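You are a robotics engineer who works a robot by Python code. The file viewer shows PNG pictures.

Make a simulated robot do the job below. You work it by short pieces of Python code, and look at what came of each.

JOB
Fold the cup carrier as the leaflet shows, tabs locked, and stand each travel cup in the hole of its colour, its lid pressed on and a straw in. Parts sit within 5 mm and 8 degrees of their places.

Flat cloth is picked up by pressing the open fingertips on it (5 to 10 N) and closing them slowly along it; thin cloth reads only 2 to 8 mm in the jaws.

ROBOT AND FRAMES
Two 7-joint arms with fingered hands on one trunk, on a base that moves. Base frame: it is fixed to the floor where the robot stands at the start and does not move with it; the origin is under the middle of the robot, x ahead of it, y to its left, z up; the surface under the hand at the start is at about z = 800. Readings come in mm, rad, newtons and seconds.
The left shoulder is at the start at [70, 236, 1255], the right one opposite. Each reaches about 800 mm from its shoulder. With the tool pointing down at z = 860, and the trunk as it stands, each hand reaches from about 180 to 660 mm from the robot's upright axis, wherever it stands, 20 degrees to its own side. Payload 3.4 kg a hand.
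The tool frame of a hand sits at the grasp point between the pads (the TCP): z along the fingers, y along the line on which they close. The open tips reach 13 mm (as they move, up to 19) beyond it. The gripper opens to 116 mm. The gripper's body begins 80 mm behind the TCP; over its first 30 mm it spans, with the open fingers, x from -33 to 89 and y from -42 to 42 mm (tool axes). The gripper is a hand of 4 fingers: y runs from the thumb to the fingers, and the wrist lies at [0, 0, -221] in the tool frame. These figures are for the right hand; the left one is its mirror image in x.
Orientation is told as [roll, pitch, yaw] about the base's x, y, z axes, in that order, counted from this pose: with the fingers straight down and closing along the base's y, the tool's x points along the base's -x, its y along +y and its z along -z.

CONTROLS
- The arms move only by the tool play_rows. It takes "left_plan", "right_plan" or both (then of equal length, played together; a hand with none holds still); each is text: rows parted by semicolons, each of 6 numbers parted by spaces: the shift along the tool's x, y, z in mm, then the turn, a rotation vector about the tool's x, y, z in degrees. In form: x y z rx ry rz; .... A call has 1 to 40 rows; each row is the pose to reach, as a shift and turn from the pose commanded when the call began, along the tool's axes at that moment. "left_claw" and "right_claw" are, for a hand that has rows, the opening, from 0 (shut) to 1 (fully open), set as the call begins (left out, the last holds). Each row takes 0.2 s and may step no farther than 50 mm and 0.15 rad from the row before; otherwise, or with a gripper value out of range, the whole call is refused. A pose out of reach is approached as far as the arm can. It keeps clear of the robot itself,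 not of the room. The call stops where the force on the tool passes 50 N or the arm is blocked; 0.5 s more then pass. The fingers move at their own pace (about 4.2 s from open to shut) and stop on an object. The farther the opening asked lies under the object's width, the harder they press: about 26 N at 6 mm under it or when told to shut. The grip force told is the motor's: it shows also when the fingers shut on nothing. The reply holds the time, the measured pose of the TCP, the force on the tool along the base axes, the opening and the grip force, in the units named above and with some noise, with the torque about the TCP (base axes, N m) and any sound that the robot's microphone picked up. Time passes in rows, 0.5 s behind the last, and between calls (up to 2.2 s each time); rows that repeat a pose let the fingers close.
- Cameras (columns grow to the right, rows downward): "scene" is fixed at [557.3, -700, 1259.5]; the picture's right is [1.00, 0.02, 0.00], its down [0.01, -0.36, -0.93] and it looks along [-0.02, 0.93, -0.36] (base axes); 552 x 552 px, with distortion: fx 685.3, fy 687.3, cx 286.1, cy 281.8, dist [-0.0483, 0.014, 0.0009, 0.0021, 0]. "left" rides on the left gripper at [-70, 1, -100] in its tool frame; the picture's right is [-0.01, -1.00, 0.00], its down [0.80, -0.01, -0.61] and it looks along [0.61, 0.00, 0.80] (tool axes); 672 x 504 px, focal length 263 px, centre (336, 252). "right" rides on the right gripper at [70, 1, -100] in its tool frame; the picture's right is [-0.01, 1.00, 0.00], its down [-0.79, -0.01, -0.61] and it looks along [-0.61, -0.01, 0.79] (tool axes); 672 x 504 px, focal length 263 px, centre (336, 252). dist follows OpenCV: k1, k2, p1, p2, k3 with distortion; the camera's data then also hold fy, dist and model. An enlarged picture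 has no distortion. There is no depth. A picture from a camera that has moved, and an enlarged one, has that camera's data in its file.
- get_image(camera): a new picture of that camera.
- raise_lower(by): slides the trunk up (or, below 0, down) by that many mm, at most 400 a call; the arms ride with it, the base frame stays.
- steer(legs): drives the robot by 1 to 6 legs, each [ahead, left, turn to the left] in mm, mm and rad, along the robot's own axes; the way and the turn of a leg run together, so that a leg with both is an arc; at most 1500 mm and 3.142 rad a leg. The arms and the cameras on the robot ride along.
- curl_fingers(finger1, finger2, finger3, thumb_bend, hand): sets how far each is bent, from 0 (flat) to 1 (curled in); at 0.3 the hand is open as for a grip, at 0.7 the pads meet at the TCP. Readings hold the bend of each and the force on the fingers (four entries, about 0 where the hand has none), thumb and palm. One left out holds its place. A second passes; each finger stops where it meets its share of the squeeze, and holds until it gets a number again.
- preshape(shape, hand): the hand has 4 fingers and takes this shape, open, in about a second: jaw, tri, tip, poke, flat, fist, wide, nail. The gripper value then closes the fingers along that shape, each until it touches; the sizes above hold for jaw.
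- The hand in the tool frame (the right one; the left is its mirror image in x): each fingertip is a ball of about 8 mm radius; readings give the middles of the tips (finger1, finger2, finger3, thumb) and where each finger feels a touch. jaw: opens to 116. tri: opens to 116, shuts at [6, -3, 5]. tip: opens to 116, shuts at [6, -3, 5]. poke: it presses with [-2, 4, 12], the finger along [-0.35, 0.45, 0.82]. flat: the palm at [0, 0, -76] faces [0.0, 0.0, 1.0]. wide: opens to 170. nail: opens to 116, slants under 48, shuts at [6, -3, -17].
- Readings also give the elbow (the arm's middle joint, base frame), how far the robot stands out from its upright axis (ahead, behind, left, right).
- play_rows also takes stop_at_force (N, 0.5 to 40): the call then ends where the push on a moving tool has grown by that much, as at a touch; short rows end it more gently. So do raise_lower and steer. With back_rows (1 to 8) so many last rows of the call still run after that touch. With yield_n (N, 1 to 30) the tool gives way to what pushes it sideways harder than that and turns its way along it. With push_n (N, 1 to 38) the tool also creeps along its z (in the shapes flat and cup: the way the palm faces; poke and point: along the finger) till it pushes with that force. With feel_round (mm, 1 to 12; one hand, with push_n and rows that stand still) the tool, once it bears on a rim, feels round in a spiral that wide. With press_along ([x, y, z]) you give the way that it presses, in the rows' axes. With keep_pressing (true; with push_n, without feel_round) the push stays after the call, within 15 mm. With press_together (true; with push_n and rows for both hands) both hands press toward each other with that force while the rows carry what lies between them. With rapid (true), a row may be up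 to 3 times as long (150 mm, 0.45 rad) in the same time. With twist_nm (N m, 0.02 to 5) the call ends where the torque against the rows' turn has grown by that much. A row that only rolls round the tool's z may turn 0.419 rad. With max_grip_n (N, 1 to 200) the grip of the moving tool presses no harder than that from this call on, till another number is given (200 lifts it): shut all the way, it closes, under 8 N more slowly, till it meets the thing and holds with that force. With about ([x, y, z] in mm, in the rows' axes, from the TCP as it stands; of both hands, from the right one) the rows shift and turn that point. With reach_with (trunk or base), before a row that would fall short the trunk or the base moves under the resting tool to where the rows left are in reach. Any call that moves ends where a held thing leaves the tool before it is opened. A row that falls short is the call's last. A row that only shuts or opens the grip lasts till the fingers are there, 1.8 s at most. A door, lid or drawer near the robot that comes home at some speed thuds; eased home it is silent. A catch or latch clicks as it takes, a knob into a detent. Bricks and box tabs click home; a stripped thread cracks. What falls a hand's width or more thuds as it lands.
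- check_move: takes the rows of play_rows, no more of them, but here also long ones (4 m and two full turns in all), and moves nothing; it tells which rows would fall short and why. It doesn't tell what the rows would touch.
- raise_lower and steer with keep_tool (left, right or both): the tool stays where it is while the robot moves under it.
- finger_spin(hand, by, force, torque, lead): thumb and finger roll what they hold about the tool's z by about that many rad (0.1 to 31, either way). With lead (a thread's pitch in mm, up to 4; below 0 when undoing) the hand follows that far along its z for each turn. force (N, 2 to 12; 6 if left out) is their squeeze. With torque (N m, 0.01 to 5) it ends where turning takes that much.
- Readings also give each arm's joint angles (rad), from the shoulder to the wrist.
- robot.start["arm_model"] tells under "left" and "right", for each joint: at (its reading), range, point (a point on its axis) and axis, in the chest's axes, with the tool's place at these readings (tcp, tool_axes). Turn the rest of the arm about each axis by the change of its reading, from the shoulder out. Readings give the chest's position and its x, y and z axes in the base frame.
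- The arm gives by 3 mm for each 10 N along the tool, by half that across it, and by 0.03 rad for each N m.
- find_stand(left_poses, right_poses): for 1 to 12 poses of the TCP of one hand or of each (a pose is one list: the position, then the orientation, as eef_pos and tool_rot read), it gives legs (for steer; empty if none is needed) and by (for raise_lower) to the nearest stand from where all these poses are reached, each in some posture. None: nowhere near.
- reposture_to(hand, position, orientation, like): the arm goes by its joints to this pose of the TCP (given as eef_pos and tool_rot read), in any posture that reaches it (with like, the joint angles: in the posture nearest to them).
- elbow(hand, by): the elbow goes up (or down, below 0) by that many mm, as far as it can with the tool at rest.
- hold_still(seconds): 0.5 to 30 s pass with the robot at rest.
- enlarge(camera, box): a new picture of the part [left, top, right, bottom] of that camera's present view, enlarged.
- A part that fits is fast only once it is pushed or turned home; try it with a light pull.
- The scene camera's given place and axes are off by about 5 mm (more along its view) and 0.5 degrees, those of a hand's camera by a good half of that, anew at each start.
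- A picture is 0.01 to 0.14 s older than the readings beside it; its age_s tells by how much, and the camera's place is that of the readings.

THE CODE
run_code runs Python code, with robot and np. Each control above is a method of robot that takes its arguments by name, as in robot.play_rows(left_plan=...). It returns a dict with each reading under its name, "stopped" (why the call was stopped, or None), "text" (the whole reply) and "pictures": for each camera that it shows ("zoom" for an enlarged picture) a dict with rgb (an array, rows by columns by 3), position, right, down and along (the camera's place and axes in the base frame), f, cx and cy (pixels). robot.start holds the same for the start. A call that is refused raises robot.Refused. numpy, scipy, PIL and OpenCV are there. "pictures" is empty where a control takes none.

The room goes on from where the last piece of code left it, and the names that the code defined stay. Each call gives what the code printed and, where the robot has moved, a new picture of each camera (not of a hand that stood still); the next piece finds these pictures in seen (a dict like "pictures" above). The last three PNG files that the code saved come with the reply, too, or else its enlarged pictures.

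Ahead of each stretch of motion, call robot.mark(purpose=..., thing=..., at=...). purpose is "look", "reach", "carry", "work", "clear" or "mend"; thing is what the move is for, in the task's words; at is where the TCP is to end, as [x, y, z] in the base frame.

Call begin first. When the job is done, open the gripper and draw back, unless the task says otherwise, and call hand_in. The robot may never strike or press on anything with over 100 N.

Request:
begin()

```text
The code runs in /workdir/runs/start0.
time_s: 0.0
left_eef_pos: [338.3, 332.6, 1066.9]
left_tool_rot: [-0.001, 0.001, 0.001]
left_ft_force: [-0.2, 0.5, 0.7]
left_moment: [0.01, 0.0, -0.02]
left_width: 116.0
left_finger_force: 0.1
left_shape: jaw
left_bend: [0.3, 0.3, 0.3, 0.3]
left_finger forces: [0.1, 0.0, 0.0, 0.0, 0.1, 0.0]
left_fingertips: [[-18.3, 66.2, 5.0], [19.2, 65.5, 5.2], [19.1, -66.4, 5.2], [-18.7, -65.7, 5.0]]
left_joint angles: [0.464, 1.662, -0.365, 2.321, -1.443, 1.59, -0.855]
left_elbow: [87.1, 510.3, 1279.0]
right_eef_pos: [472.6, 37.2, 1166.4]
right_tool_rot: [-0.002, 0.0, 0.001]
right_ft_force: [-0.5, 0.4, 0.4]
right_moment: [0.02, 0.0, -0.01]
right_width: 115.7
right_finger_force: 0.0
right_shape: jaw
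right_bend: [0.3, 0.3, 0.3, 0.3]
right_finger forces: [0.1, 0.0, 0.0, 0.0, 0.0, 0.0]
right_fingertips: [[19.3, 66.2, 5.3], [-19.4, 66.5, 5.0], [-18.5, -66.0, 5.6], [19.1, -65.9, 4.2]]
right_joint angles: [1.553, 0.009, -1.098, 1.258, 1.395, -2.012, -0.367]
right_elbow: [346.4, -212.6, 1262.6]
trunk travel left (down, up): [-761.0, 179.0]
robot x, y, heading: [-1.0, -1.8, 0.001]
stands out: [518.0, 263.0, 579.0, 298.0]
chest position: [2.6, 1.9, 1255.1]
chest axes: [[1.0, 0.0, -0.0024], [0.0, 1.0, -0.0016], [0.0024, 0.0016, 1.0]]
at 0 s; pictures: scene, right, left
```

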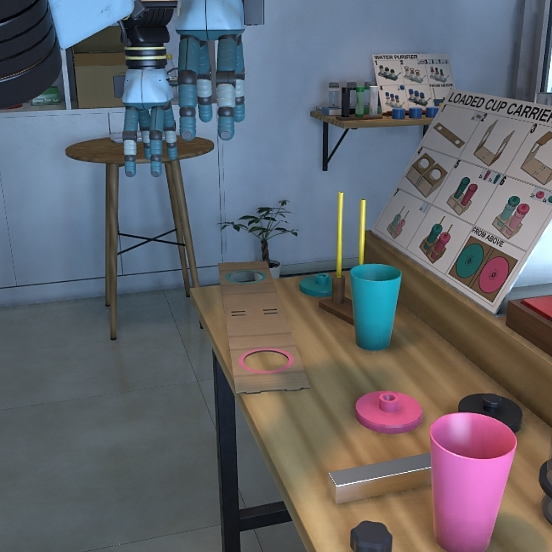

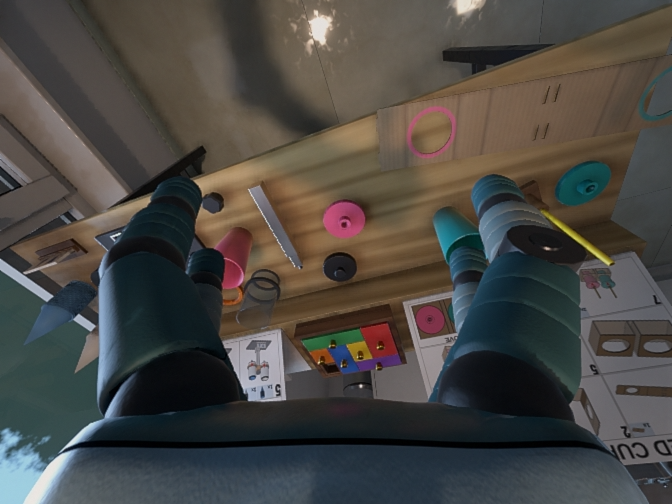

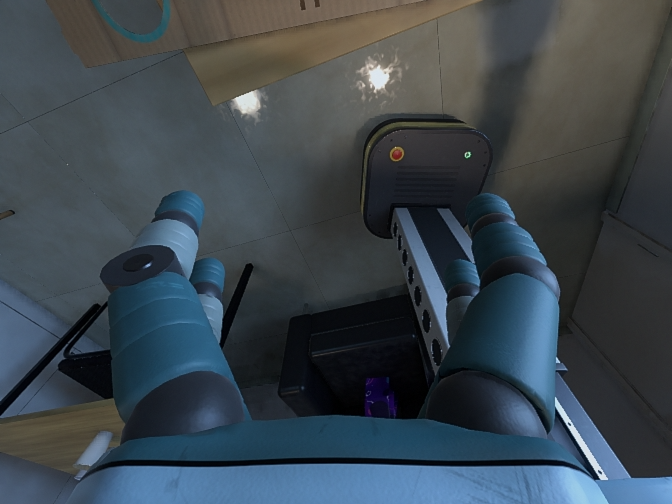

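```python
from PIL import Image
import os
print(os.getcwd())
print(robot.start.keys())
for k,v in robot.start['pictures'].items():
    print(k,{a:b for a,b in v.items() if a!='rgb'})
print(robot.start['arm_model'])
r=robot.enlarge(camera='scene',box=[370,85,552,315])
z=r['pictures']['zoom'];print({a:b for a,b in z.items() if a!='rgb'},z['rgb'].shape)
r=robot.enlarge(camera='scene',box=[190,245,350,405])
```

```text
/workdir/runs/start0
dict_keys(['stopped', 'text', 'time_s', 'left_eef_pos', 'left_tool_rot', 'left_ft_force', 'left_moment', 'left_width', 'left_finger_force', 'left_shape', 'left_bend', 'left_finger forces', 'left_fingertips', 'left_joint angles', 'left_elbow', 'right_eef_pos', 'right_tool_rot', 'right_ft_force', 'right_moment', 'right_width', 'right_finger_force', 'right_shape', 'right_bend', 'right_finger forces', 'right_fingertips', 'right_joint angles', 'right_elbow', 'trunk travel left (down, up)', 'robot x, y, heading', 'stands out', 'chest position', 'chest axes', 'pictures', 'arm_model'])
scene {'position': array([ 557.3, -700. , 1259.5]), 'right': array([0.9998, 0.0184, 0.    ]), 'down': array([ 0.0066, -0.356 , -0.9345]), 'along': array([-0.0172,  0.9343, -0.3561]), 'f': 685.3, 'cx': 286.1, 'cy': 281.8, 'fy': 687.3, 'dist': array([-0.0483,  0.014 ,  0.0009,  0.0021,  0.    ]), 'model': 'radial', 'age_s': 0.025}
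right {'position': array([ 402.5,   37.5, 1264.2]), 'right': array([ 9.9e-03,  1.0e+00, -5.0e-04]), 'down': array([ 0.7953, -0.0076,  0.6061]), 'along': array([ 0.6061, -0.0064, -0.7953]), 'f': 263.3, 'cx': 336.0, 'cy': 252.0, 'age_s': 0.055}
left {'position': array([ 407.2,  334.1, 1164.2]), 'right': array([ 0.008 , -1.    ,  0.0025]), 'down': array([-0.7939, -0.0048,  0.6081]), 'along': array([-0.608 , -0.0069, -0.7939]), 'f': 263.3, 'cx': 336.0, 'cy': 252.0, 'age_s': 0.056}
{'left': {'at': [0.46461, 1.66086, -0.3646, 2.32111, -1.44391, 1.58965, -0.85556], 'range': [[-1.15192, 2.96706], [-0.40143, 2.56563], [-2.56563, 2.56563], [0.03491, 2.51327], [-2.86234, 2.86234], [-2.00713, 2.00713], [-3.00197, 3.00197]], 'point': [[67.0, 167.2, 0.5], [67.0, 234.1, 0.6], [63.7, 315.8, 7.3], [84.4, 507.4, 26.0], [176.3, 465.2, 31.7], [332.1, 329.9, 35.8], [332.3, 330.0, -19.2]], 'axis': [[0.0, -1.0, -0.0016], [0.8929, -0.0007, 0.4503], [0.0405, -0.9958, -0.0818], [0.1006, 0.0855, -0.9912], [-0.7548, 0.6557, -0.0201], [0.6557, 0.755, 0.004], [-0.0035, -0.0022, 1.0]], 'slides': [False, False, False, False, False, False, False], 'tcp': [332.9, 330.4, -185.6], 'tool_axes': [[-1.0, 0.0, -0.0035], [0.0, 1.0, 0.0022], [0.0035, 0.0022, -1.0]]}, 'right': {'at': [1.55282, 0.00925, -1.09729, 1.25803, 1.39469, -2.01236, -0.36617], 'range': [[-1.15192, 2.96706], [-0.40143, 2.56563], [-2.56563, 2.56563], [0.03491, 2.51327], [-2.86234, 2.86234], [-2.00713, 2.00713], [-3.00197, 3.00197]], 'point': [[67.0, -171.2, 0.0], [67.0, -238.1, -0.1], [149.0, -238.8, -1.4], [340.9, -215.1, 8.7], [399.3, -141.3, 46.1], [465.8, 32.7, 134.9], [466.0, 32.9, 79.9]], 'axis': [[0.0, -1.0, -0.0016], [-0.0155, 0.0016, -0.9999], [0.9998, -0.0092, -0.0155], [0.0096, -0.4574, 0.8892], [0.3222, 0.8432, 0.4303], [0.9337,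 -0.3582, 0.0028], [0.0038, 0.002, -1.0]], 'slides': [False, False, False, False, False, False, False], 'tcp': [466.6, 33.2, -86.5], 'tool_axes': [[-1.0, 0.0001, -0.0038], [0.0001, 1.0, 0.002], [0.0038, 0.002, -1.0]]}}
{'position': array([ 557.3, -700. , 1259.5]), 'right': array([0.9998, 0.0184, 0.    ]), 'down': array([ 0.0066, -0.356 , -0.9345]), 'along': array([-0.0172,  0.9343, -0.3561]), 'f': 1634.7, 'cx': -144.0, 'cy': 472.8, 'age_s': 0.025} (552, 552, 3)
at 0 s; pictures: 002_zoom.png, 003_zoom.png
```

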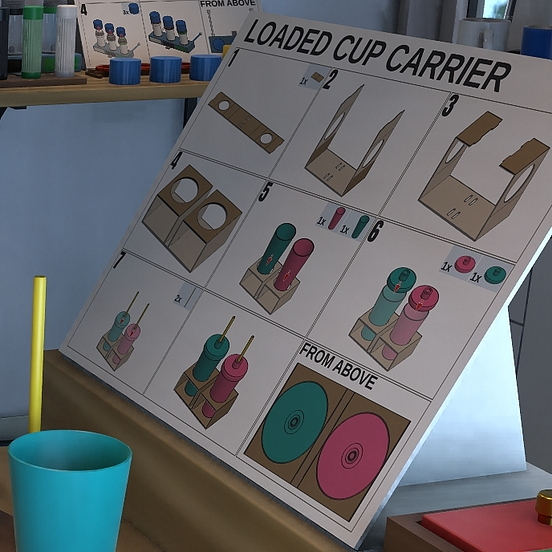

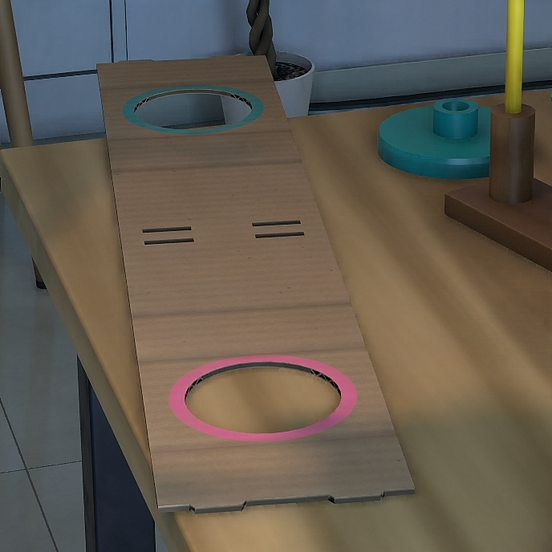

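```python
r=robot.enlarge(camera='scene',box=[462,105,552,195])
r=robot.enlarge(camera='scene',box=[400,145,455,200])
r=robot.enlarge(camera='scene',box=[430,165,540,275])
```

```text
at 0 s; pictures: 004_zoom.png, 005_zoom.png, 006_zoom.png
```

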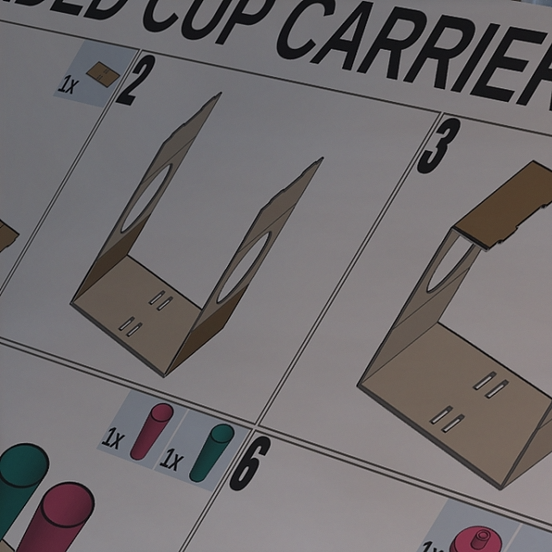

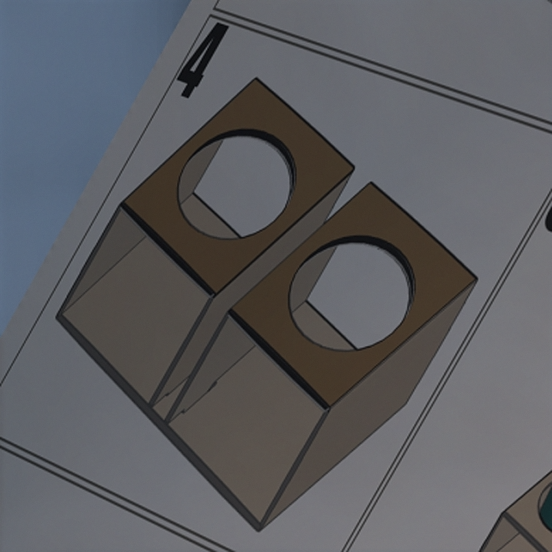

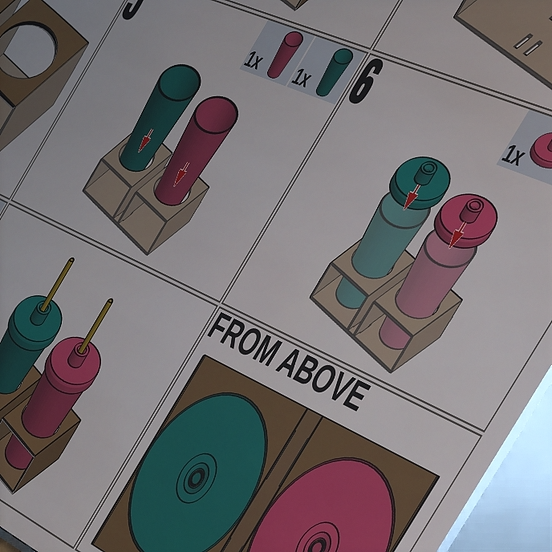

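```python
r=robot.enlarge(camera='right',box=[360,40,672,274])
r=robot.enlarge(camera='right',box=[560,260,672,460])
r=robot.enlarge(camera='left',box=[30,0,350,150])
```

```text
at 0 s; pictures: 007_zoom.png, 008_zoom.png, 009_zoom.png
```

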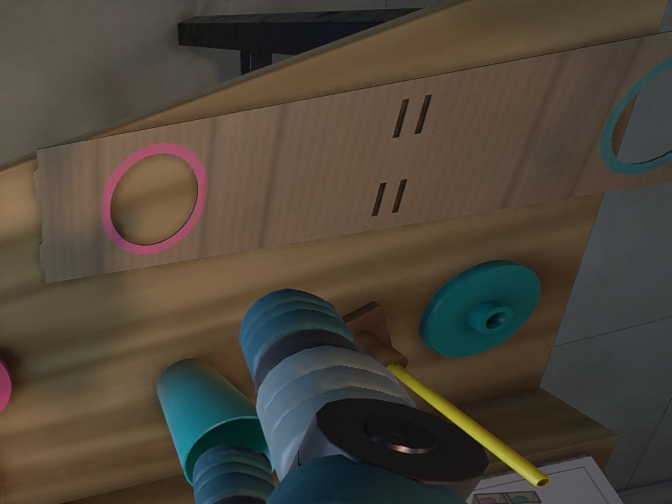

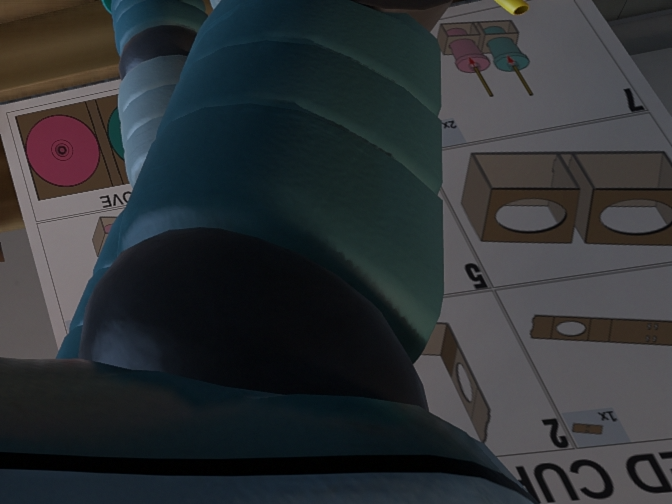

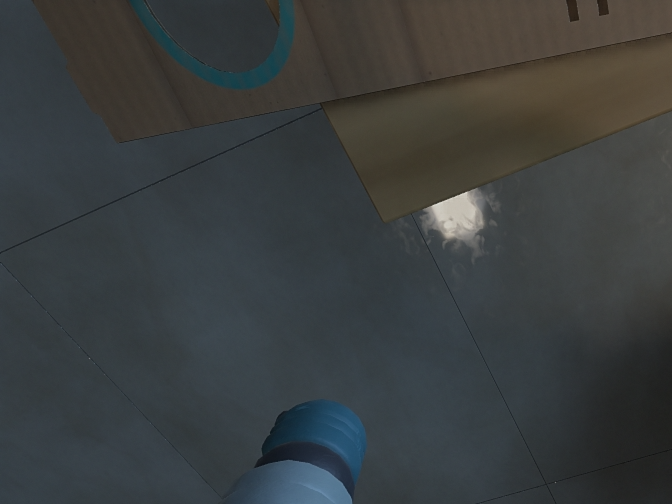

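```python
import cv2, pickle
from scipy.spatial.transform import Rotation as Rot
np.set_printoptions(precision=1,suppress=True,linewidth=160)
def ray(p,u,v):
    if 'dist' in p and p['dist'] is not None:
        K=np.array([[p['f'],0,p['cx']],[0,p.get('fy',p['f']),p['cy']],[0,0,1.]])
        x,y=cv2.undistortPoints(np.array([[[u,v]]],float),K,np.array(p['dist'],float))[0,0]
    else:
        x,y=(u-p['cx'])/p['f'],(v-p['cy'])/p['f']
    d=np.array(p['along'])+x*np.array(p['right'])+y*np.array(p['down'])
    return np.array(p['position'],float),d/np.linalg.norm(d)
def onz(p,u,v,z):
    o,d=ray(p,u,v);return o+d*(z-o[2])/d[2]
def proj(p,P):
    P=np.atleast_2d(np.array(P,float))-p['position']
    c=np.stack([P@p['right'],P@p['down'],P@p['along']],1)
    if 'dist' in p and p['dist'] is not None:
        K=np.array([[p['f'],0,p['cx']],[0,p.get('fy',p['f']),p['cy']],[0,0,1.]])
        return cv2.projectPoints(c,np.zeros(3),np.zeros(3),K,np.array(p['dist'],float))[0][:,0]
    return np.stack([p['cx']+p['f']*c[:,0]/c[:,2],p['cy']+p['f']*c[:,1]/c[:,2]],1)
def tri(*obs):
    A=np.zeros((3,3));b=np.zeros(3);rs=[]
    for p,u,v in obs:
        o,d=ray(p,u,v);M=np.eye(3)-np.outer(d,d);A+=M;b+=M@o;rs.append((o,M))
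    X=np.linalg.solve(A,b)
    return X,[round(float(np.linalg.norm(M@(X-o))),1) for o,M in rs]
def zoom(cam,box):
    return robot.enlarge(camera=cam,box=[int(round(b)) for b in box])['pictures']['zoom']
def grid(p,name,step=50,scale=1.5,gain=1.0):
    im=np.clip(p['rgb'].astype(float)*gain,0,255).astype(np.uint8)
    im=cv2.resize(im,None,fx=scale,fy=scale,interpolation=cv2.INTER_CUBIC)
    h,w=p['rgb'].shape[:2]
    for x in range(0,w,step):
        for y in range(0,h,step):
            cv2.drawMarker(im,(int((x+.5)*scale),int((y+.5)*scale)),(255,255,0),cv2.MARKER_CROSS,6,1)
    for x in range(0,w,step): cv2.putText(im,str(x),(int(x*scale)+2,12),0,0.4,(255,255,255),1)
    for y in range(0,h,step): cv2.putText(im,str(y),(2,int(y*scale)-2),0,0.4,(255,255,255),1)
    Image.fromarray(im).save(name)
S0=robot.start['pictures']
zs1=zoom('scene',[190,245,350,405])
zr1=zoom('right',[360,40,672,274])
zl1=zoom('left',[30,0,350,150])
print('corner pink near',tri((zs1,160,508),(zr1,37,149)))
print('corner pink far',tri((zs1,414,489),(zr1,47,283)))
print('corner teal near',tri((zs1,97,64),(zl1,119,143)))
print('table corner',tri((zs1,1,149),(zl1,385,222)))
for n,(u,v) in dict(pn=(160,508),pf=(414,489),tn=(97,64),tf=(266,56),s1=(143,231),s2=(191,228),s3=(252,224),s4=(300,222),s5=(145,243),s6=(193,240),s7=(255,236),s8=(304,234)).items():
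    print(n,onz(zs1,u,v,803))
for n,(u,v) in dict(pn=(37,149),pf=(47,283),s1=(429,95),s2=(418,133),s3=(404,180),s4=(395,212),s5=(406,99),s6=(396,137),s7=(383,183),s8=(374,216)).items():
    print('r',n,onz(zr1,u,v,803))
print(onz(zl1,119,143,803),onz(zl1,385,222,800))
```

```text
corner pink near (array([475.9, 101.8, 795.2]), [0.1, 0.1])
corner pink far (array([575.5, 118.4, 795.6]), [1.0, 1.0])
corner teal near (array([391.1, 619.4, 795.5]), [2.4, 2.4])
table corner (array([353.9, 485.2, 794. ]), [2.5, 2.5])
pn [477.1  88.3 803. ]
pf [574.3 104.6 803. ]
tn [396.  598.7 803. ]
tf [494.1 614.8 803. ]
s1 [445.8 353.9 803. ]
s2 [468.9 358.  803. ]
s3 [498.5 363.5 803. ]
s4 [521.9 366.5 803. ]
s5 [448.1 339.4 803. ]
s6 [471.  343.4 803. ]
s7 [500.7 348.8 803. ]
s8 [524.3 351.7 803. ]
r pn [474.8 100.7 803. ]
r pf [573.8 117.4 803. ]
r s1 [444.4 367.6 803. ]
r s2 [467.3 371.3 803. ]
r s3 [498.1 376.  803. ]
r s4 [520.7 379.8 803. ]
r s5 [446.6 352.9 803. ]
r s6 [469.7 356.8 803. ]
r s7 [500.  361.2 803. ]
r s8 [523.5 364.9 803. ]
[389.1 613.2 803. ] [352.3 482.5 800. ]
at 0 s; pictures: 010_zoom.png, 011_zoom.png, 012_zoom.png
```

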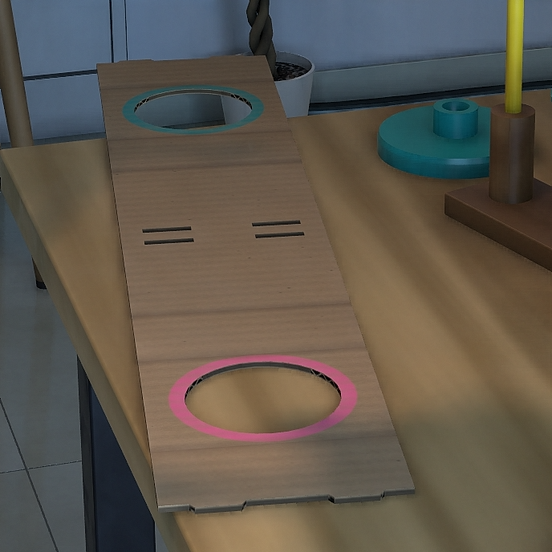

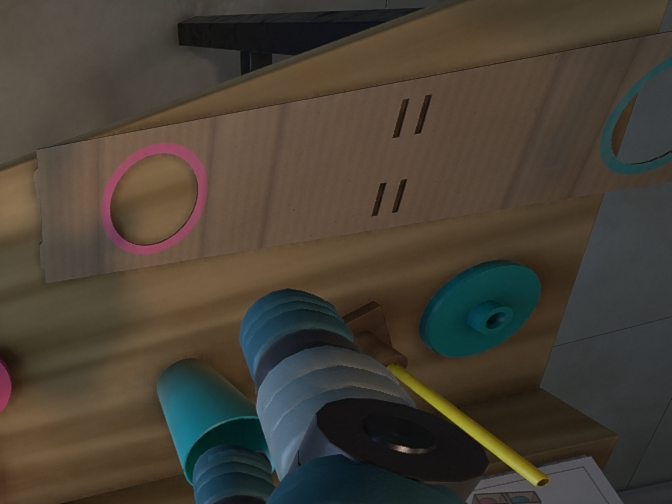

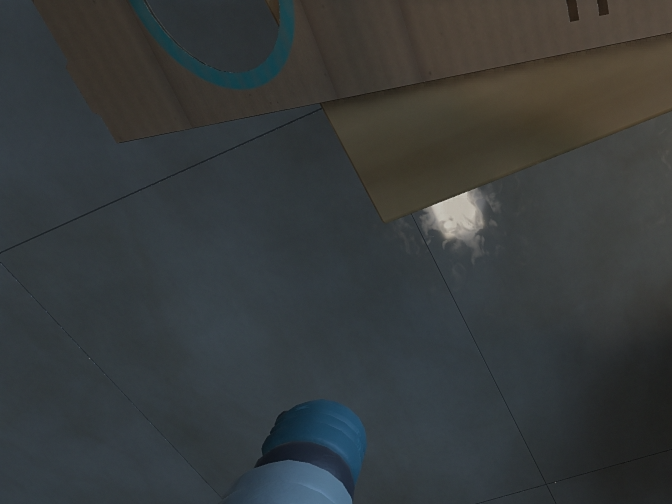

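```python
def ortho(p,O,U,V,ur,vr,res=1.0):
    us=np.arange(ur[0],ur[1],res);vs=np.arange(vr[0],vr[1],res)
    uu,vv=np.meshgrid(us,vs)
    P=np.array(O,float)+uu[...,None]*np.array(U,float)+vv[...,None]*np.array(V,float)
    px=proj(p,P.reshape(-1,3)).reshape(uu.shape+(2,)).astype(np.float32)
    dep=((P-p['position'])@p['along'])
    px[dep<=1]=-10
    return cv2.remap(p['rgb'],px[...,0],px[...,1],cv2.INTER_CUBIC)
def ticks(im,ur,vr,res,step=50):
    im=im.copy()
    for u in range(int(np.ceil(ur[0]/step))*step,int(ur[1]),step):
        x=int((u-ur[0])/res);cv2.putText(im,str(u),(x+2,12),0,0.4,(255,255,255),1)
        for v in range(int(np.ceil(vr[0]/step))*step,int(vr[1]),step):
            y=int((v-vr[0])/res);cv2.drawMarker(im,(x,y),(255,255,0),cv2.MARKER_CROSS,5,1)
    for v in range(int(np.ceil(vr[0]/step))*step,int(vr[1]),step):
        y=int((v-vr[0])/res);cv2.putText(im,str(v),(2,y-2),0,0.4,(255,255,255),1)
    return im
pn=np.array([475.9,101.8,796]);tn=np.array([391.1,619.4,796]);pf=np.array([575.5,118.4,796])
A=(tn-pn)/np.linalg.norm(tn-pn);B=np.array([A[1],-A[0],0]);C=(pn+tn)/2+B*50.5
print(A,B,C,np.linalg.norm(tn-pn),np.degrees(np.arctan2(B[1],B[0])))
ims=[ticks(np.clip(ortho(p,C,A,B,(-290,290),(-70,70),0.4)*1.6,0,255).astype(np.uint8),(-290,290),(-70,70),0.4,20) for p in (zs1,zr1,zl1)]
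Image.fromarray(np.vstack(ims)).save('a.png')
ims=[ticks(ortho(p,[0,0,793],[0,1,0],[1,0,0],(-500,750),(250,1000),1.25),(-500,750),(250,1000),1.25,100) for p in (S0['right'],S0['scene'])]
Image.fromarray(np.vstack(ims)).save('b.png')
```

```text
[-0.2  1.   0. ] [1.  0.2 0. ] [483.3 368.8 796. ] 524.5005243086035 9.3042851026316
at 0 s; pictures: a.png, b.png
```

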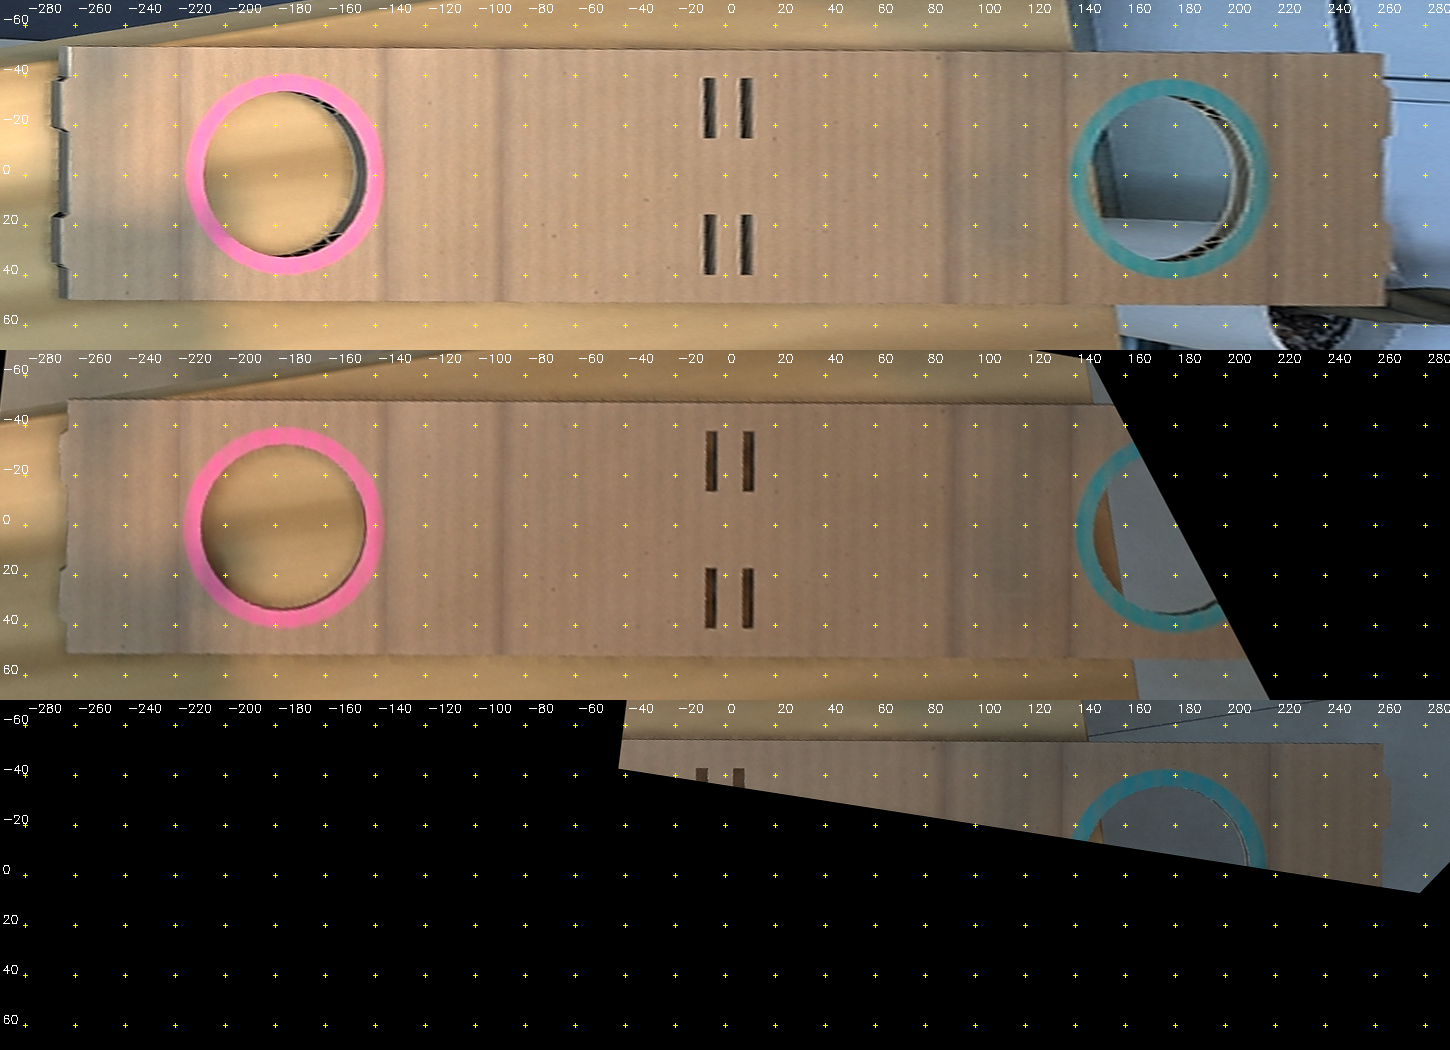

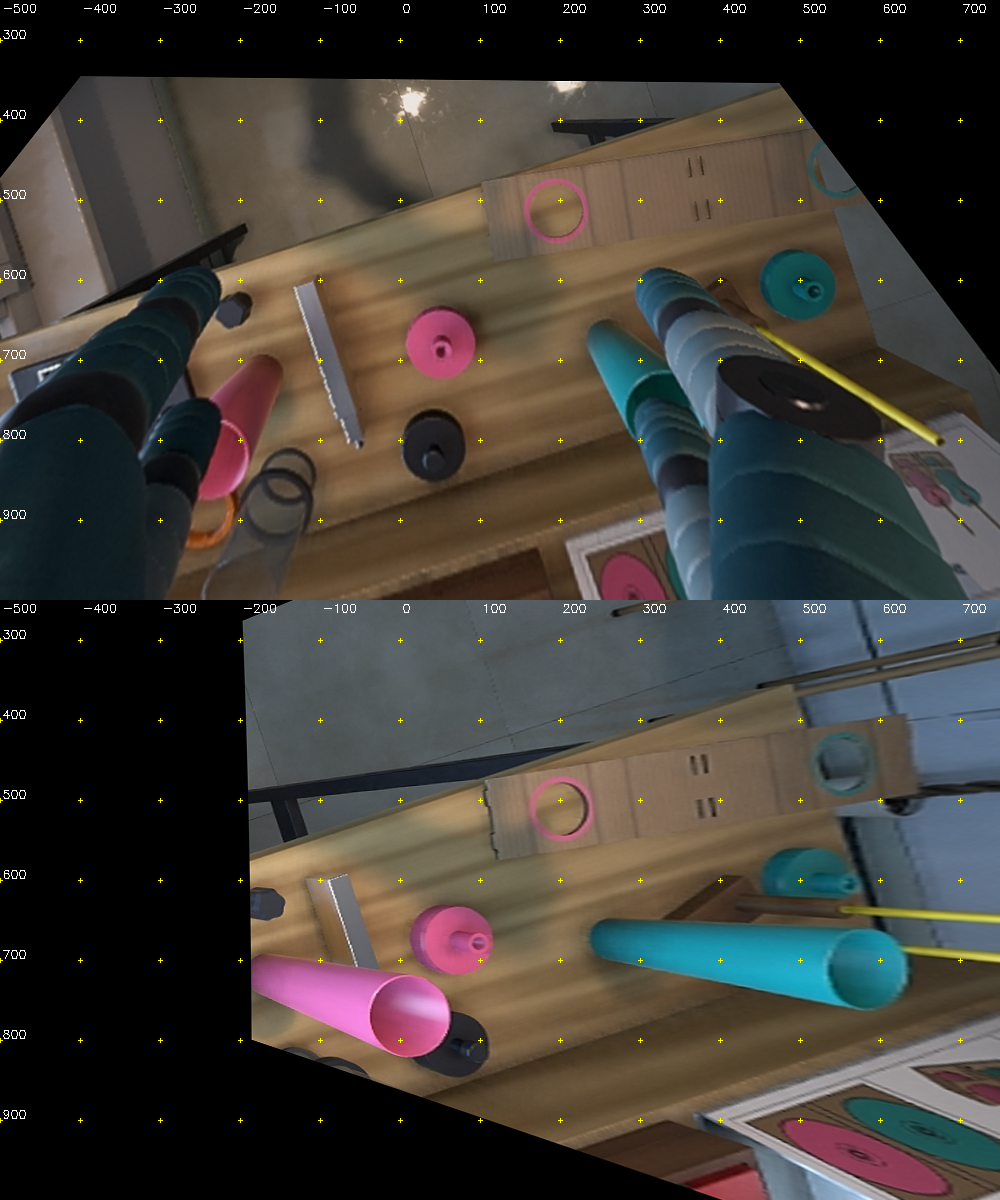

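```python
zh=zoom('scene',[100,0,290,190])
zc=zoom('scene',[270,180,450,360])
zp=zoom('scene',[345,360,537,552])
```

```text
at 0 s; pictures: 013_zoom.png, 014_zoom.png, 015_zoom.png
```

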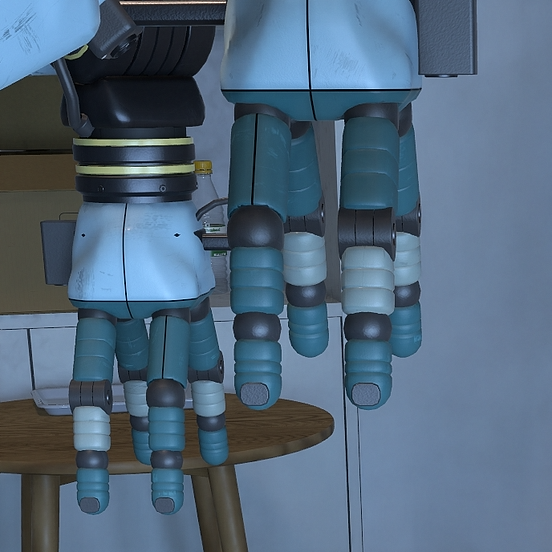

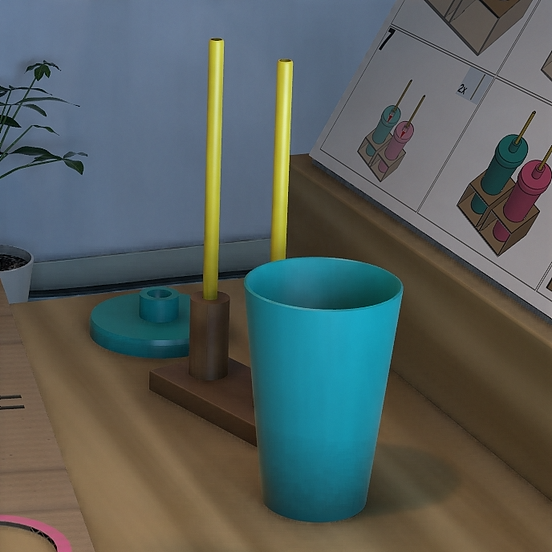

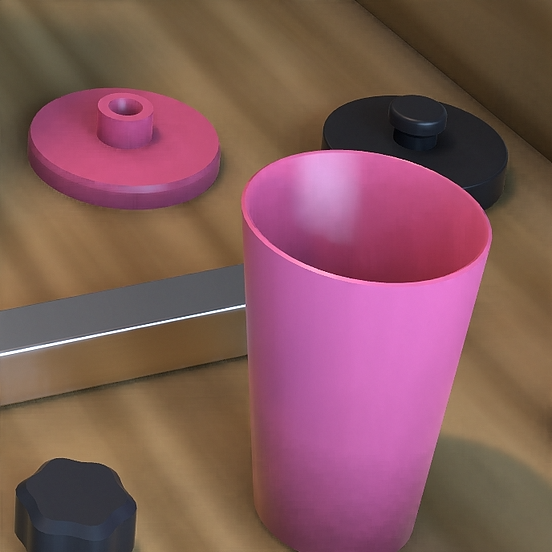

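```python
R0=np.diag([-1.,1,-1])
def Rof(rpy): return Rot.from_euler('xyz',rpy).as_matrix()@R0
def rpyof(R): return Rot.from_matrix(R@R0.T).as_euler('xyz')
def RV(ax,deg): return Rot.from_rotvec(np.array(ax,float)/np.linalg.norm(ax)*np.radians(deg)).as_matrix()
st=robot.start
Rr=Rof(st['right_tool_rot']);Pr=np.array(st['right_eef_pos'])
def onplane(p,u,v,P,n):
    o,d=ray(p,u,v);return o+d*((np.array(P)-o)@n)/(d@n)
# right hand: finger at x=+19,y<0 (thumb): scene zoom and right cam
for n,s,r in [('tip',(257,388),(177,198)),('dip',(257,325),(167,222)),('pip',(257,226),(143,268)),('mcp',(261,105),(175,415))]:
    X,e=tri((zh,*s),(S0['right'],*r));print(n,Rr.T@(X-Pr),e, Rr.T@(onplane(S0['right'],*r,Pr+Rr[:,0]*19,Rr[:,0])-Pr))
AM=st['arm_model']
def fk(h,q,full=False):
    m=AM[h];R=np.eye(3);t=np.zeros(3);pts=[];axs=[]
    for i in range(7):
        p=R@np.array(m['point'][i])+t;a=R@np.array(m['axis'][i]);a/=np.linalg.norm(a)
        pts.append(p);axs.append(a)
        th=q[i]-m['at'][i];K=np.array([[0,-a[2],a[1]],[a[2],0,-a[0]],[-a[1],a[0],0]])
        Ri=np.eye(3)+np.sin(th)*K+(1-np.cos(th))*K@K
        R=Ri@R;t=Ri@(t-p)+p
    P=R@np.array(m['tcp'])+t;T=R@np.array(m['tool_axes']).T
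    return (P,T,np.array(pts),np.array(axs)) if full else (P,T)
def ik(h,P,R,q0,it=60,bias=0.0):
    q=np.array(q0,float);rg=np.array(AM[h]['range']);mid=rg.mean(1);half=(rg[:,1]-rg[:,0])/2
    for k in range(it):
        p,T,pts,axs=fk(h,q,True)
        e=np.r_[(P-p)/300,Rot.from_matrix(R@T.T).as_rotvec()]
        if np.linalg.norm(e)<1e-3 and (k>3 or not bias): break
        J=np.vstack([np.cross(axs,p-pts).T/300,axs.T])
        Jp=J.T@np.linalg.inv(J@J.T+1e-3*np.eye(6))
        dq=Jp@e
        if bias and k<=3: dq+=(np.eye(7)-Jp@J)@(-bias*((q-mid)/half)**5)
        n=np.abs(dq).max()
        if n>0.3:dq*=0.3/n
        q=np.clip(q+dq,rg[:,0]+.02,rg[:,1]-.02)
    return q,np.linalg.norm(e)
for h in ('left','right'):
    P,T,pts,axs=fk(h,np.zeros(7),True);print(h,P,'\n',T,'\n',pts,'\n',axs)
# robot's base outline from left cam
for uv in [(290,318),(410,293),(277,390),(312,358)]: print(onz(S0['left'],*uv,250))
for uv in [(363,140),(490,135),(365,235)]: print(onz(S0['left'],*uv,250))
```

```text
tip [ 21.9 -69.4   7.7] [1.6, 1.6] [ 19.  -70.9  10. ]
dip [ 21.8 -63.4 -12.5] [1.6, 1.6] [ 19.  -64.8 -10.8]
pip [ 23.4 -53.1 -43.1] [0.1, 0.1] [ 19.  -58.2 -37.8]
mcp [ 24.3 -25.8 -80.6] [0.4, 0.4] [ 19.  -29.  -78.1]
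left [  69.   235.3 -797.9] 
 [[ 0.  1.  0.]
 [ 1. -0.  0.]
 [ 0.  0. -1.]] 
 [[  67.   167.2    0.5]
 [  67.   234.1    0.6]
 [  67.2  234.2  -81.4]
 [  96.3  234.6 -272.9]
 [  67.9  234.7 -370.1]
 [  68.5  235.  -576.5]
 [  68.6  235.1 -631.5]] 
 [[ 0. -1. -0.]
 [ 1.  0.  0.]
 [-0. -0.  1.]
 [ 0. -1. -0.]
 [-0. -0.  1.]
 [ 0. -1. -0.]
 [-0. -0.  1.]]
right [  69.  -236.7 -798.5] 
 [[-0.  1.  0.]
 [ 1.  0.  0.]
 [ 0.  0. -1.]] 
 [[  67.  -171.2    0. ]
 [  67.  -238.1   -0.1]
 [  67.2 -237.9  -82.1]
 [  96.3 -237.6 -273.5]
 [  67.9 -237.5 -370.8]
 [  68.4 -237.2 -577.1]
 [  68.6 -237.  -632.1]] 
 [[ 0. -1. -0.]
 [-1.  0. -0.]
 [ 0.  0. -1.]
 [ 0. -1. -0.]
 [ 0.  0. -1.]
 [ 0. -1. -0.]
 [ 0.  0. -1.]]
[-744.1  571.4  250. ]
[-547.4  -43.7  250. ]
[-1564.2   746.6   250. ]
[-1137.8   471.1   250. ]
[173.1 240.8 250. ]
[ 191.7 -173.2  250. ]
[-202.9  206.   250. ]
at 0 s; pictures: none, as the robot has not moved
```

```python
Z=np.array([0,0,1.])
L0,L1,L2,L3=90.,46.,82.,45.
def chain(th,lp):
    t=np.radians(np.cumsum(th))
    p1=np.array([L0,1.5]);p2=p1+L1*np.array([np.cos(t[0]),np.sin(t[0])]);p3=p2+L2*np.array([np.cos(t[1]),np.sin(t[1])])
    return p1,p2,p3,p3+lp*np.array([np.cos(t[2]),np.sin(t[2])]),np.degrees(t[2])
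def pinchpose(s,F,ah,Th,bp=-38,phi=15):
    Cc,A_,B_=F;T=np.radians(Th)
    u=s*A_*np.cos(T)+Z*np.sin(T);f=np.radians(phi)
    z=B_*np.cos(f)-u*np.sin(f);x=s*(u*np.cos(f)+B_*np.sin(f));y=np.cross(z,x)
    R=np.stack([x,y,z],1)
    Q=Cc+s*A_*ah[0]+Z*ah[1]+B_*bp
    return Q-R@np.array([s*19,0,5.]),R
def foldpose(s,F,th,lp=20,bp=-38,phi=15):
    c=chain(th,lp);return pinchpose(s,F,c[3],c[4],bp,phi)
keys=np.array([(0,0,0),(20,25,5),(100,28,10),(92,30,100),(90,90,90)],float)
def dens(keys,step=8):
    out=[keys[0]]
    for a,b in zip(keys[:-1],keys[1:]):
        n=int(np.ceil(max(abs((b-a).sum()),np.abs(b-a).max())/step))
        out+=[a+(b-a)*k/n for k in range(1,n+1)]
    return np.array(out)
ths=dens(keys)
rng=np.random.default_rng(0)
def trypath(h,poses,n=14):
    rg=np.array(AM[h]['range']);res=[]
    for k in range(n):
        q,e=ik(h,*poses[0],rng.uniform(rg[:,0],rg[:,1]),80,0.1)
        if e>2e-3: continue
        qs=[q];ok=True
        for P,R in poses[1:]:
            q,e=ik(h,P,R,q,25,0.05)
            if e>3e-3: ok=False;break
            qs.append(q)
        qs=np.array(qs)
        res.append((len(qs),np.minimum(qs-rg[:,0],rg[:,1]-qs).min(),np.abs(np.diff(qs,axis=0)).max() if len(qs)>1 else 9,qs))
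    return sorted(res,key=lambda r:(-r[0],-r[1]))
import time
t0=time.time()
for D,zc_ in [(500,1255),(500,1150),(540,1100),(560,1050)]:
    F=(np.array([D,0,793.-zc_]),np.array([0,1.,0]),np.array([1.,0,0]))
    poses=[foldpose(1,F,t) for t in ths]
    res=trypath('left',poses)
    print(D,zc_,len(poses),[(r[0],round(r[1],2),round(r[2],2)) for r in res])
    if res:
        with np.printoptions(precision=2): print(res[0][3][::6],res[0][3][-1])
print(time.time()-t0)
```

```text
500 1255 39 [(11, np.float64(0.07), np.float64(0.33)), (11, np.float64(0.04), np.float64(0.49)), (11, np.float64(0.02), np.float64(0.24)), (1, np.float64(0.02), 9), (1, np.float64(0.02), 9)]
[[-0.28 -0.18  0.37  1.3   2.15 -0.84 -2.42]
 [-0.52 -0.18  0.14  1.85  1.67 -0.39 -2.57]] [-0.61 -0.33 -0.04  2.06  0.71 -0.22 -2.32]
500 1150 39 [(39, np.float64(0.02), np.float64(0.27)), (20, np.float64(0.02), np.float64(0.23)), (18, np.float64(0.03), np.float64(0.22)), (11, np.float64(0.09), np.float64(0.25)), (10, np.float64(0.12), np.float64(0.26)), (10, np.float64(0.06), np.float64(0.45)), (10, np.float64(0.02), np.float64(0.3)), (10, np.float64(0.02), np.float64(0.2))]
[[-0.41 -0.38  0.43  1.83  1.69 -0.81 -1.95]
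 [-0.6  -0.18  0.1   2.24  0.93 -0.45 -1.77]
 [-0.66 -0.38 -0.35  2.38 -0.4  -0.47 -1.69]
 [-0.43 -0.27 -0.71  1.98 -1.57 -0.79 -1.35]
 [-0.24 -0.08 -0.82  1.86 -1.7  -1.03 -1.77]
 [-0.16  0.08 -0.87  1.8  -1.8  -1.06 -2.27]
 [-0.07  0.09 -0.94  1.54 -1.95 -1.07 -2.6 ]] [-0.06  0.11 -0.95  1.47 -2.   -1.06 -2.71]
540 1100 39 [(21, np.float64(0.03), np.float64(0.22)), (11, np.float64(0.05), np.float64(0.23)), (8, np.float64(0.14), np.float64(0.43)), (8, np.float64(0.14), np.float64(0.36))]
[[ 0.76  1.15 -1.75  1.94 -1.28 -1.02  2.38]
 [ 0.88  1.27 -1.64  2.29 -0.73 -0.95  1.18]
 [ 1.07  0.88 -1.6   2.38 -0.27 -1.51  0.04]
 [ 1.14  0.3  -1.74  2.   -0.28 -1.93 -0.7 ]] [ 1.15  0.27 -1.78  1.96 -0.31 -1.98 -0.9 ]
560 1050 39 [(39, np.float64(0.04), np.float64(0.22)), (38, np.float64(0.06), np.float64(0.21)), (38, np.float64(0.05), np.float64(0.16)), (38, np.float64(0.02), np.float64(0.16)), (25, np.float64(0.02), np.float64(0.21)), (24, np.float64(0.02), np.float64(0.21)), (21, np.float64(0.03), np.float64(0.21)), (8, np.float64(0.08), np.float64(0.25))]
[[ 0.2   1.17 -0.97  2.06 -1.24 -0.72  2.18]
 [ 0.47  1.26 -1.03  2.35 -0.48 -0.84  0.9 ]
 [ 0.86  0.83 -1.2   2.39 -0.16 -1.48 -0.23]
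 [ 1.07  0.31 -1.51  2.03 -0.33 -1.88 -0.92]
 [ 1.14  0.28 -1.67  1.94 -0.45 -1.96 -1.52]
 [ 1.18  0.33 -1.82  1.93 -0.6  -1.92 -2.14]
 [ 1.12  0.25 -1.95  1.75 -0.74 -1.82 -2.61]] [ 1.11  0.26 -2.01  1.71 -0.76 -1.78 -2.75]
1.2072362899780273
at 0 s; pictures: none, as the robot has not moved
```

```python
def holdpose(s,F,a=56,b=0,h=3):
    # hand of the other side presses at -s*a ; camera away from the fold
    Cc,A_,B_=F
    x=-A_  # right hand: camera at +x -> -A ; left hand: camera at -x -> +A
    z=-Z;R=np.stack([x,np.cross(z,x),z],1)
    return Cc-s*a*A_+b*B_+Z*(h+16),R
out=[]
t0=time.time()
for D in (540,570,600):
  for zc_ in (1050,1100,1150):
    for y0 in (0,60):
      for phi in (8,15):
        F=(np.array([D,y0,793.-zc_]),np.array([0,1.,0]),np.array([1.,0,0]))
        poses=[foldpose(1,F,t,phi=phi) for t in ths]
        res=trypath('left',poses,10)
        hr=trypath('right',[holdpose(1,F)]*6,8)
        full=[r for r in res if r[0]==len(poses)]
        print(D,zc_,y0,phi,len(full),len(res),[round(float(r[1]),2) for r in full],'hold',[round(float(r[1]),2) for r in hr[:3]])
print(time.time()-t0)
```

```text
540 1050 0 8 0 6 [] hold [0.53]
540 1050 0 15 0 4 [] hold [0.55, 0.47]
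540 1050 60 8 0 3 [] hold [0.46]
540 1050 60 15 0 3 [] hold [0.42, 0.25, 0.04]
540 1100 0 8 2 2 [0.06, 0.03] hold [0.53, 0.27, 0.02]
540 1100 0 15 2 5 [0.1, 0.02] hold [0.59, 0.02]
540 1100 60 8 3 6 [0.11, 0.11, 0.02] hold [0.38, 0.2]
540 1100 60 15 2 6 [0.06, 0.06] hold [0.4, 0.04]
540 1150 0 8 1 4 [0.15] hold [0.49, 0.29]
540 1150 0 15 4 6 [0.22, 0.22, 0.06, 0.03] hold [0.62, 0.31, 0.21]
540 1150 60 8 2 4 [0.24, 0.06] hold [0.42, 0.41, 0.32]
540 1150 60 15 1 4 [0.17] hold [0.42, 0.41, 0.02]
570 1050 0 8 0 3 [] hold [0.55, 0.42]
570 1050 0 15 2 3 [0.12, 0.11] hold [0.46, 0.42, 0.14]
570 1050 60 8 0 3 [] hold [0.34, 0.27, 0.23]
570 1050 60 15 2 6 [0.08, 0.08] hold [0.34]
570 1100 0 8 4 5 [0.2, 0.08, 0.02, 0.02] hold [0.02]
570 1100 0 15 4 6 [0.2, 0.13, 0.09, 0.02] hold [0.5, 0.39]
570 1100 60 8 1 3 [0.21] hold [0.29, 0.2, 0.17]
570 1100 60 15 0 7 [] hold [0.3]
570 1150 0 8 2 6 [0.14, 0.02] hold []
570 1150 0 15 4 6 [0.31, 0.31, 0.27, 0.02] hold [0.33, 0.18]
570 1150 60 8 4 5 [0.02, 0.02, 0.02, 0.02] hold [0.26, 0.25]
570 1150 60 15 4 5 [0.27, 0.27, 0.27, 0.02] hold [0.02, 0.02]
600 1050 0 8 0 4 [] hold [0.41, 0.22]
600 1050 0 15 3 4 [0.16, 0.14, 0.02] hold [0.37, 0.36, 0.25]
600 1050 60 8 2 2 [0.1, 0.02] hold []
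600 1050 60 15 3 6 [0.19, 0.12, 0.02] hold []
600 1100 0 8 0 2 [] hold [0.35, 0.34]
600 1100 0 15 3 4 [0.26, 0.21, 0.02] hold [0.4, 0.39, 0.39]
600 1100 60 8 4 6 [0.31, 0.31, 0.29, 0.12] hold []
600 1100 60 15 1 3 [0.27] hold []
600 1150 0 8 2 6 [0.1, 0.02] hold [0.02, 0.02, 0.02]
600 1150 0 15 3 6 [0.41, 0.39, 0.37] hold [0.23]
600 1150 60 8 1 4 [0.31] hold []
600 1150 60 15 2 3 [0.24, 0.23] hold []
14.0666983127594
at 0 s; pictures: none, as the robot has not moved
```

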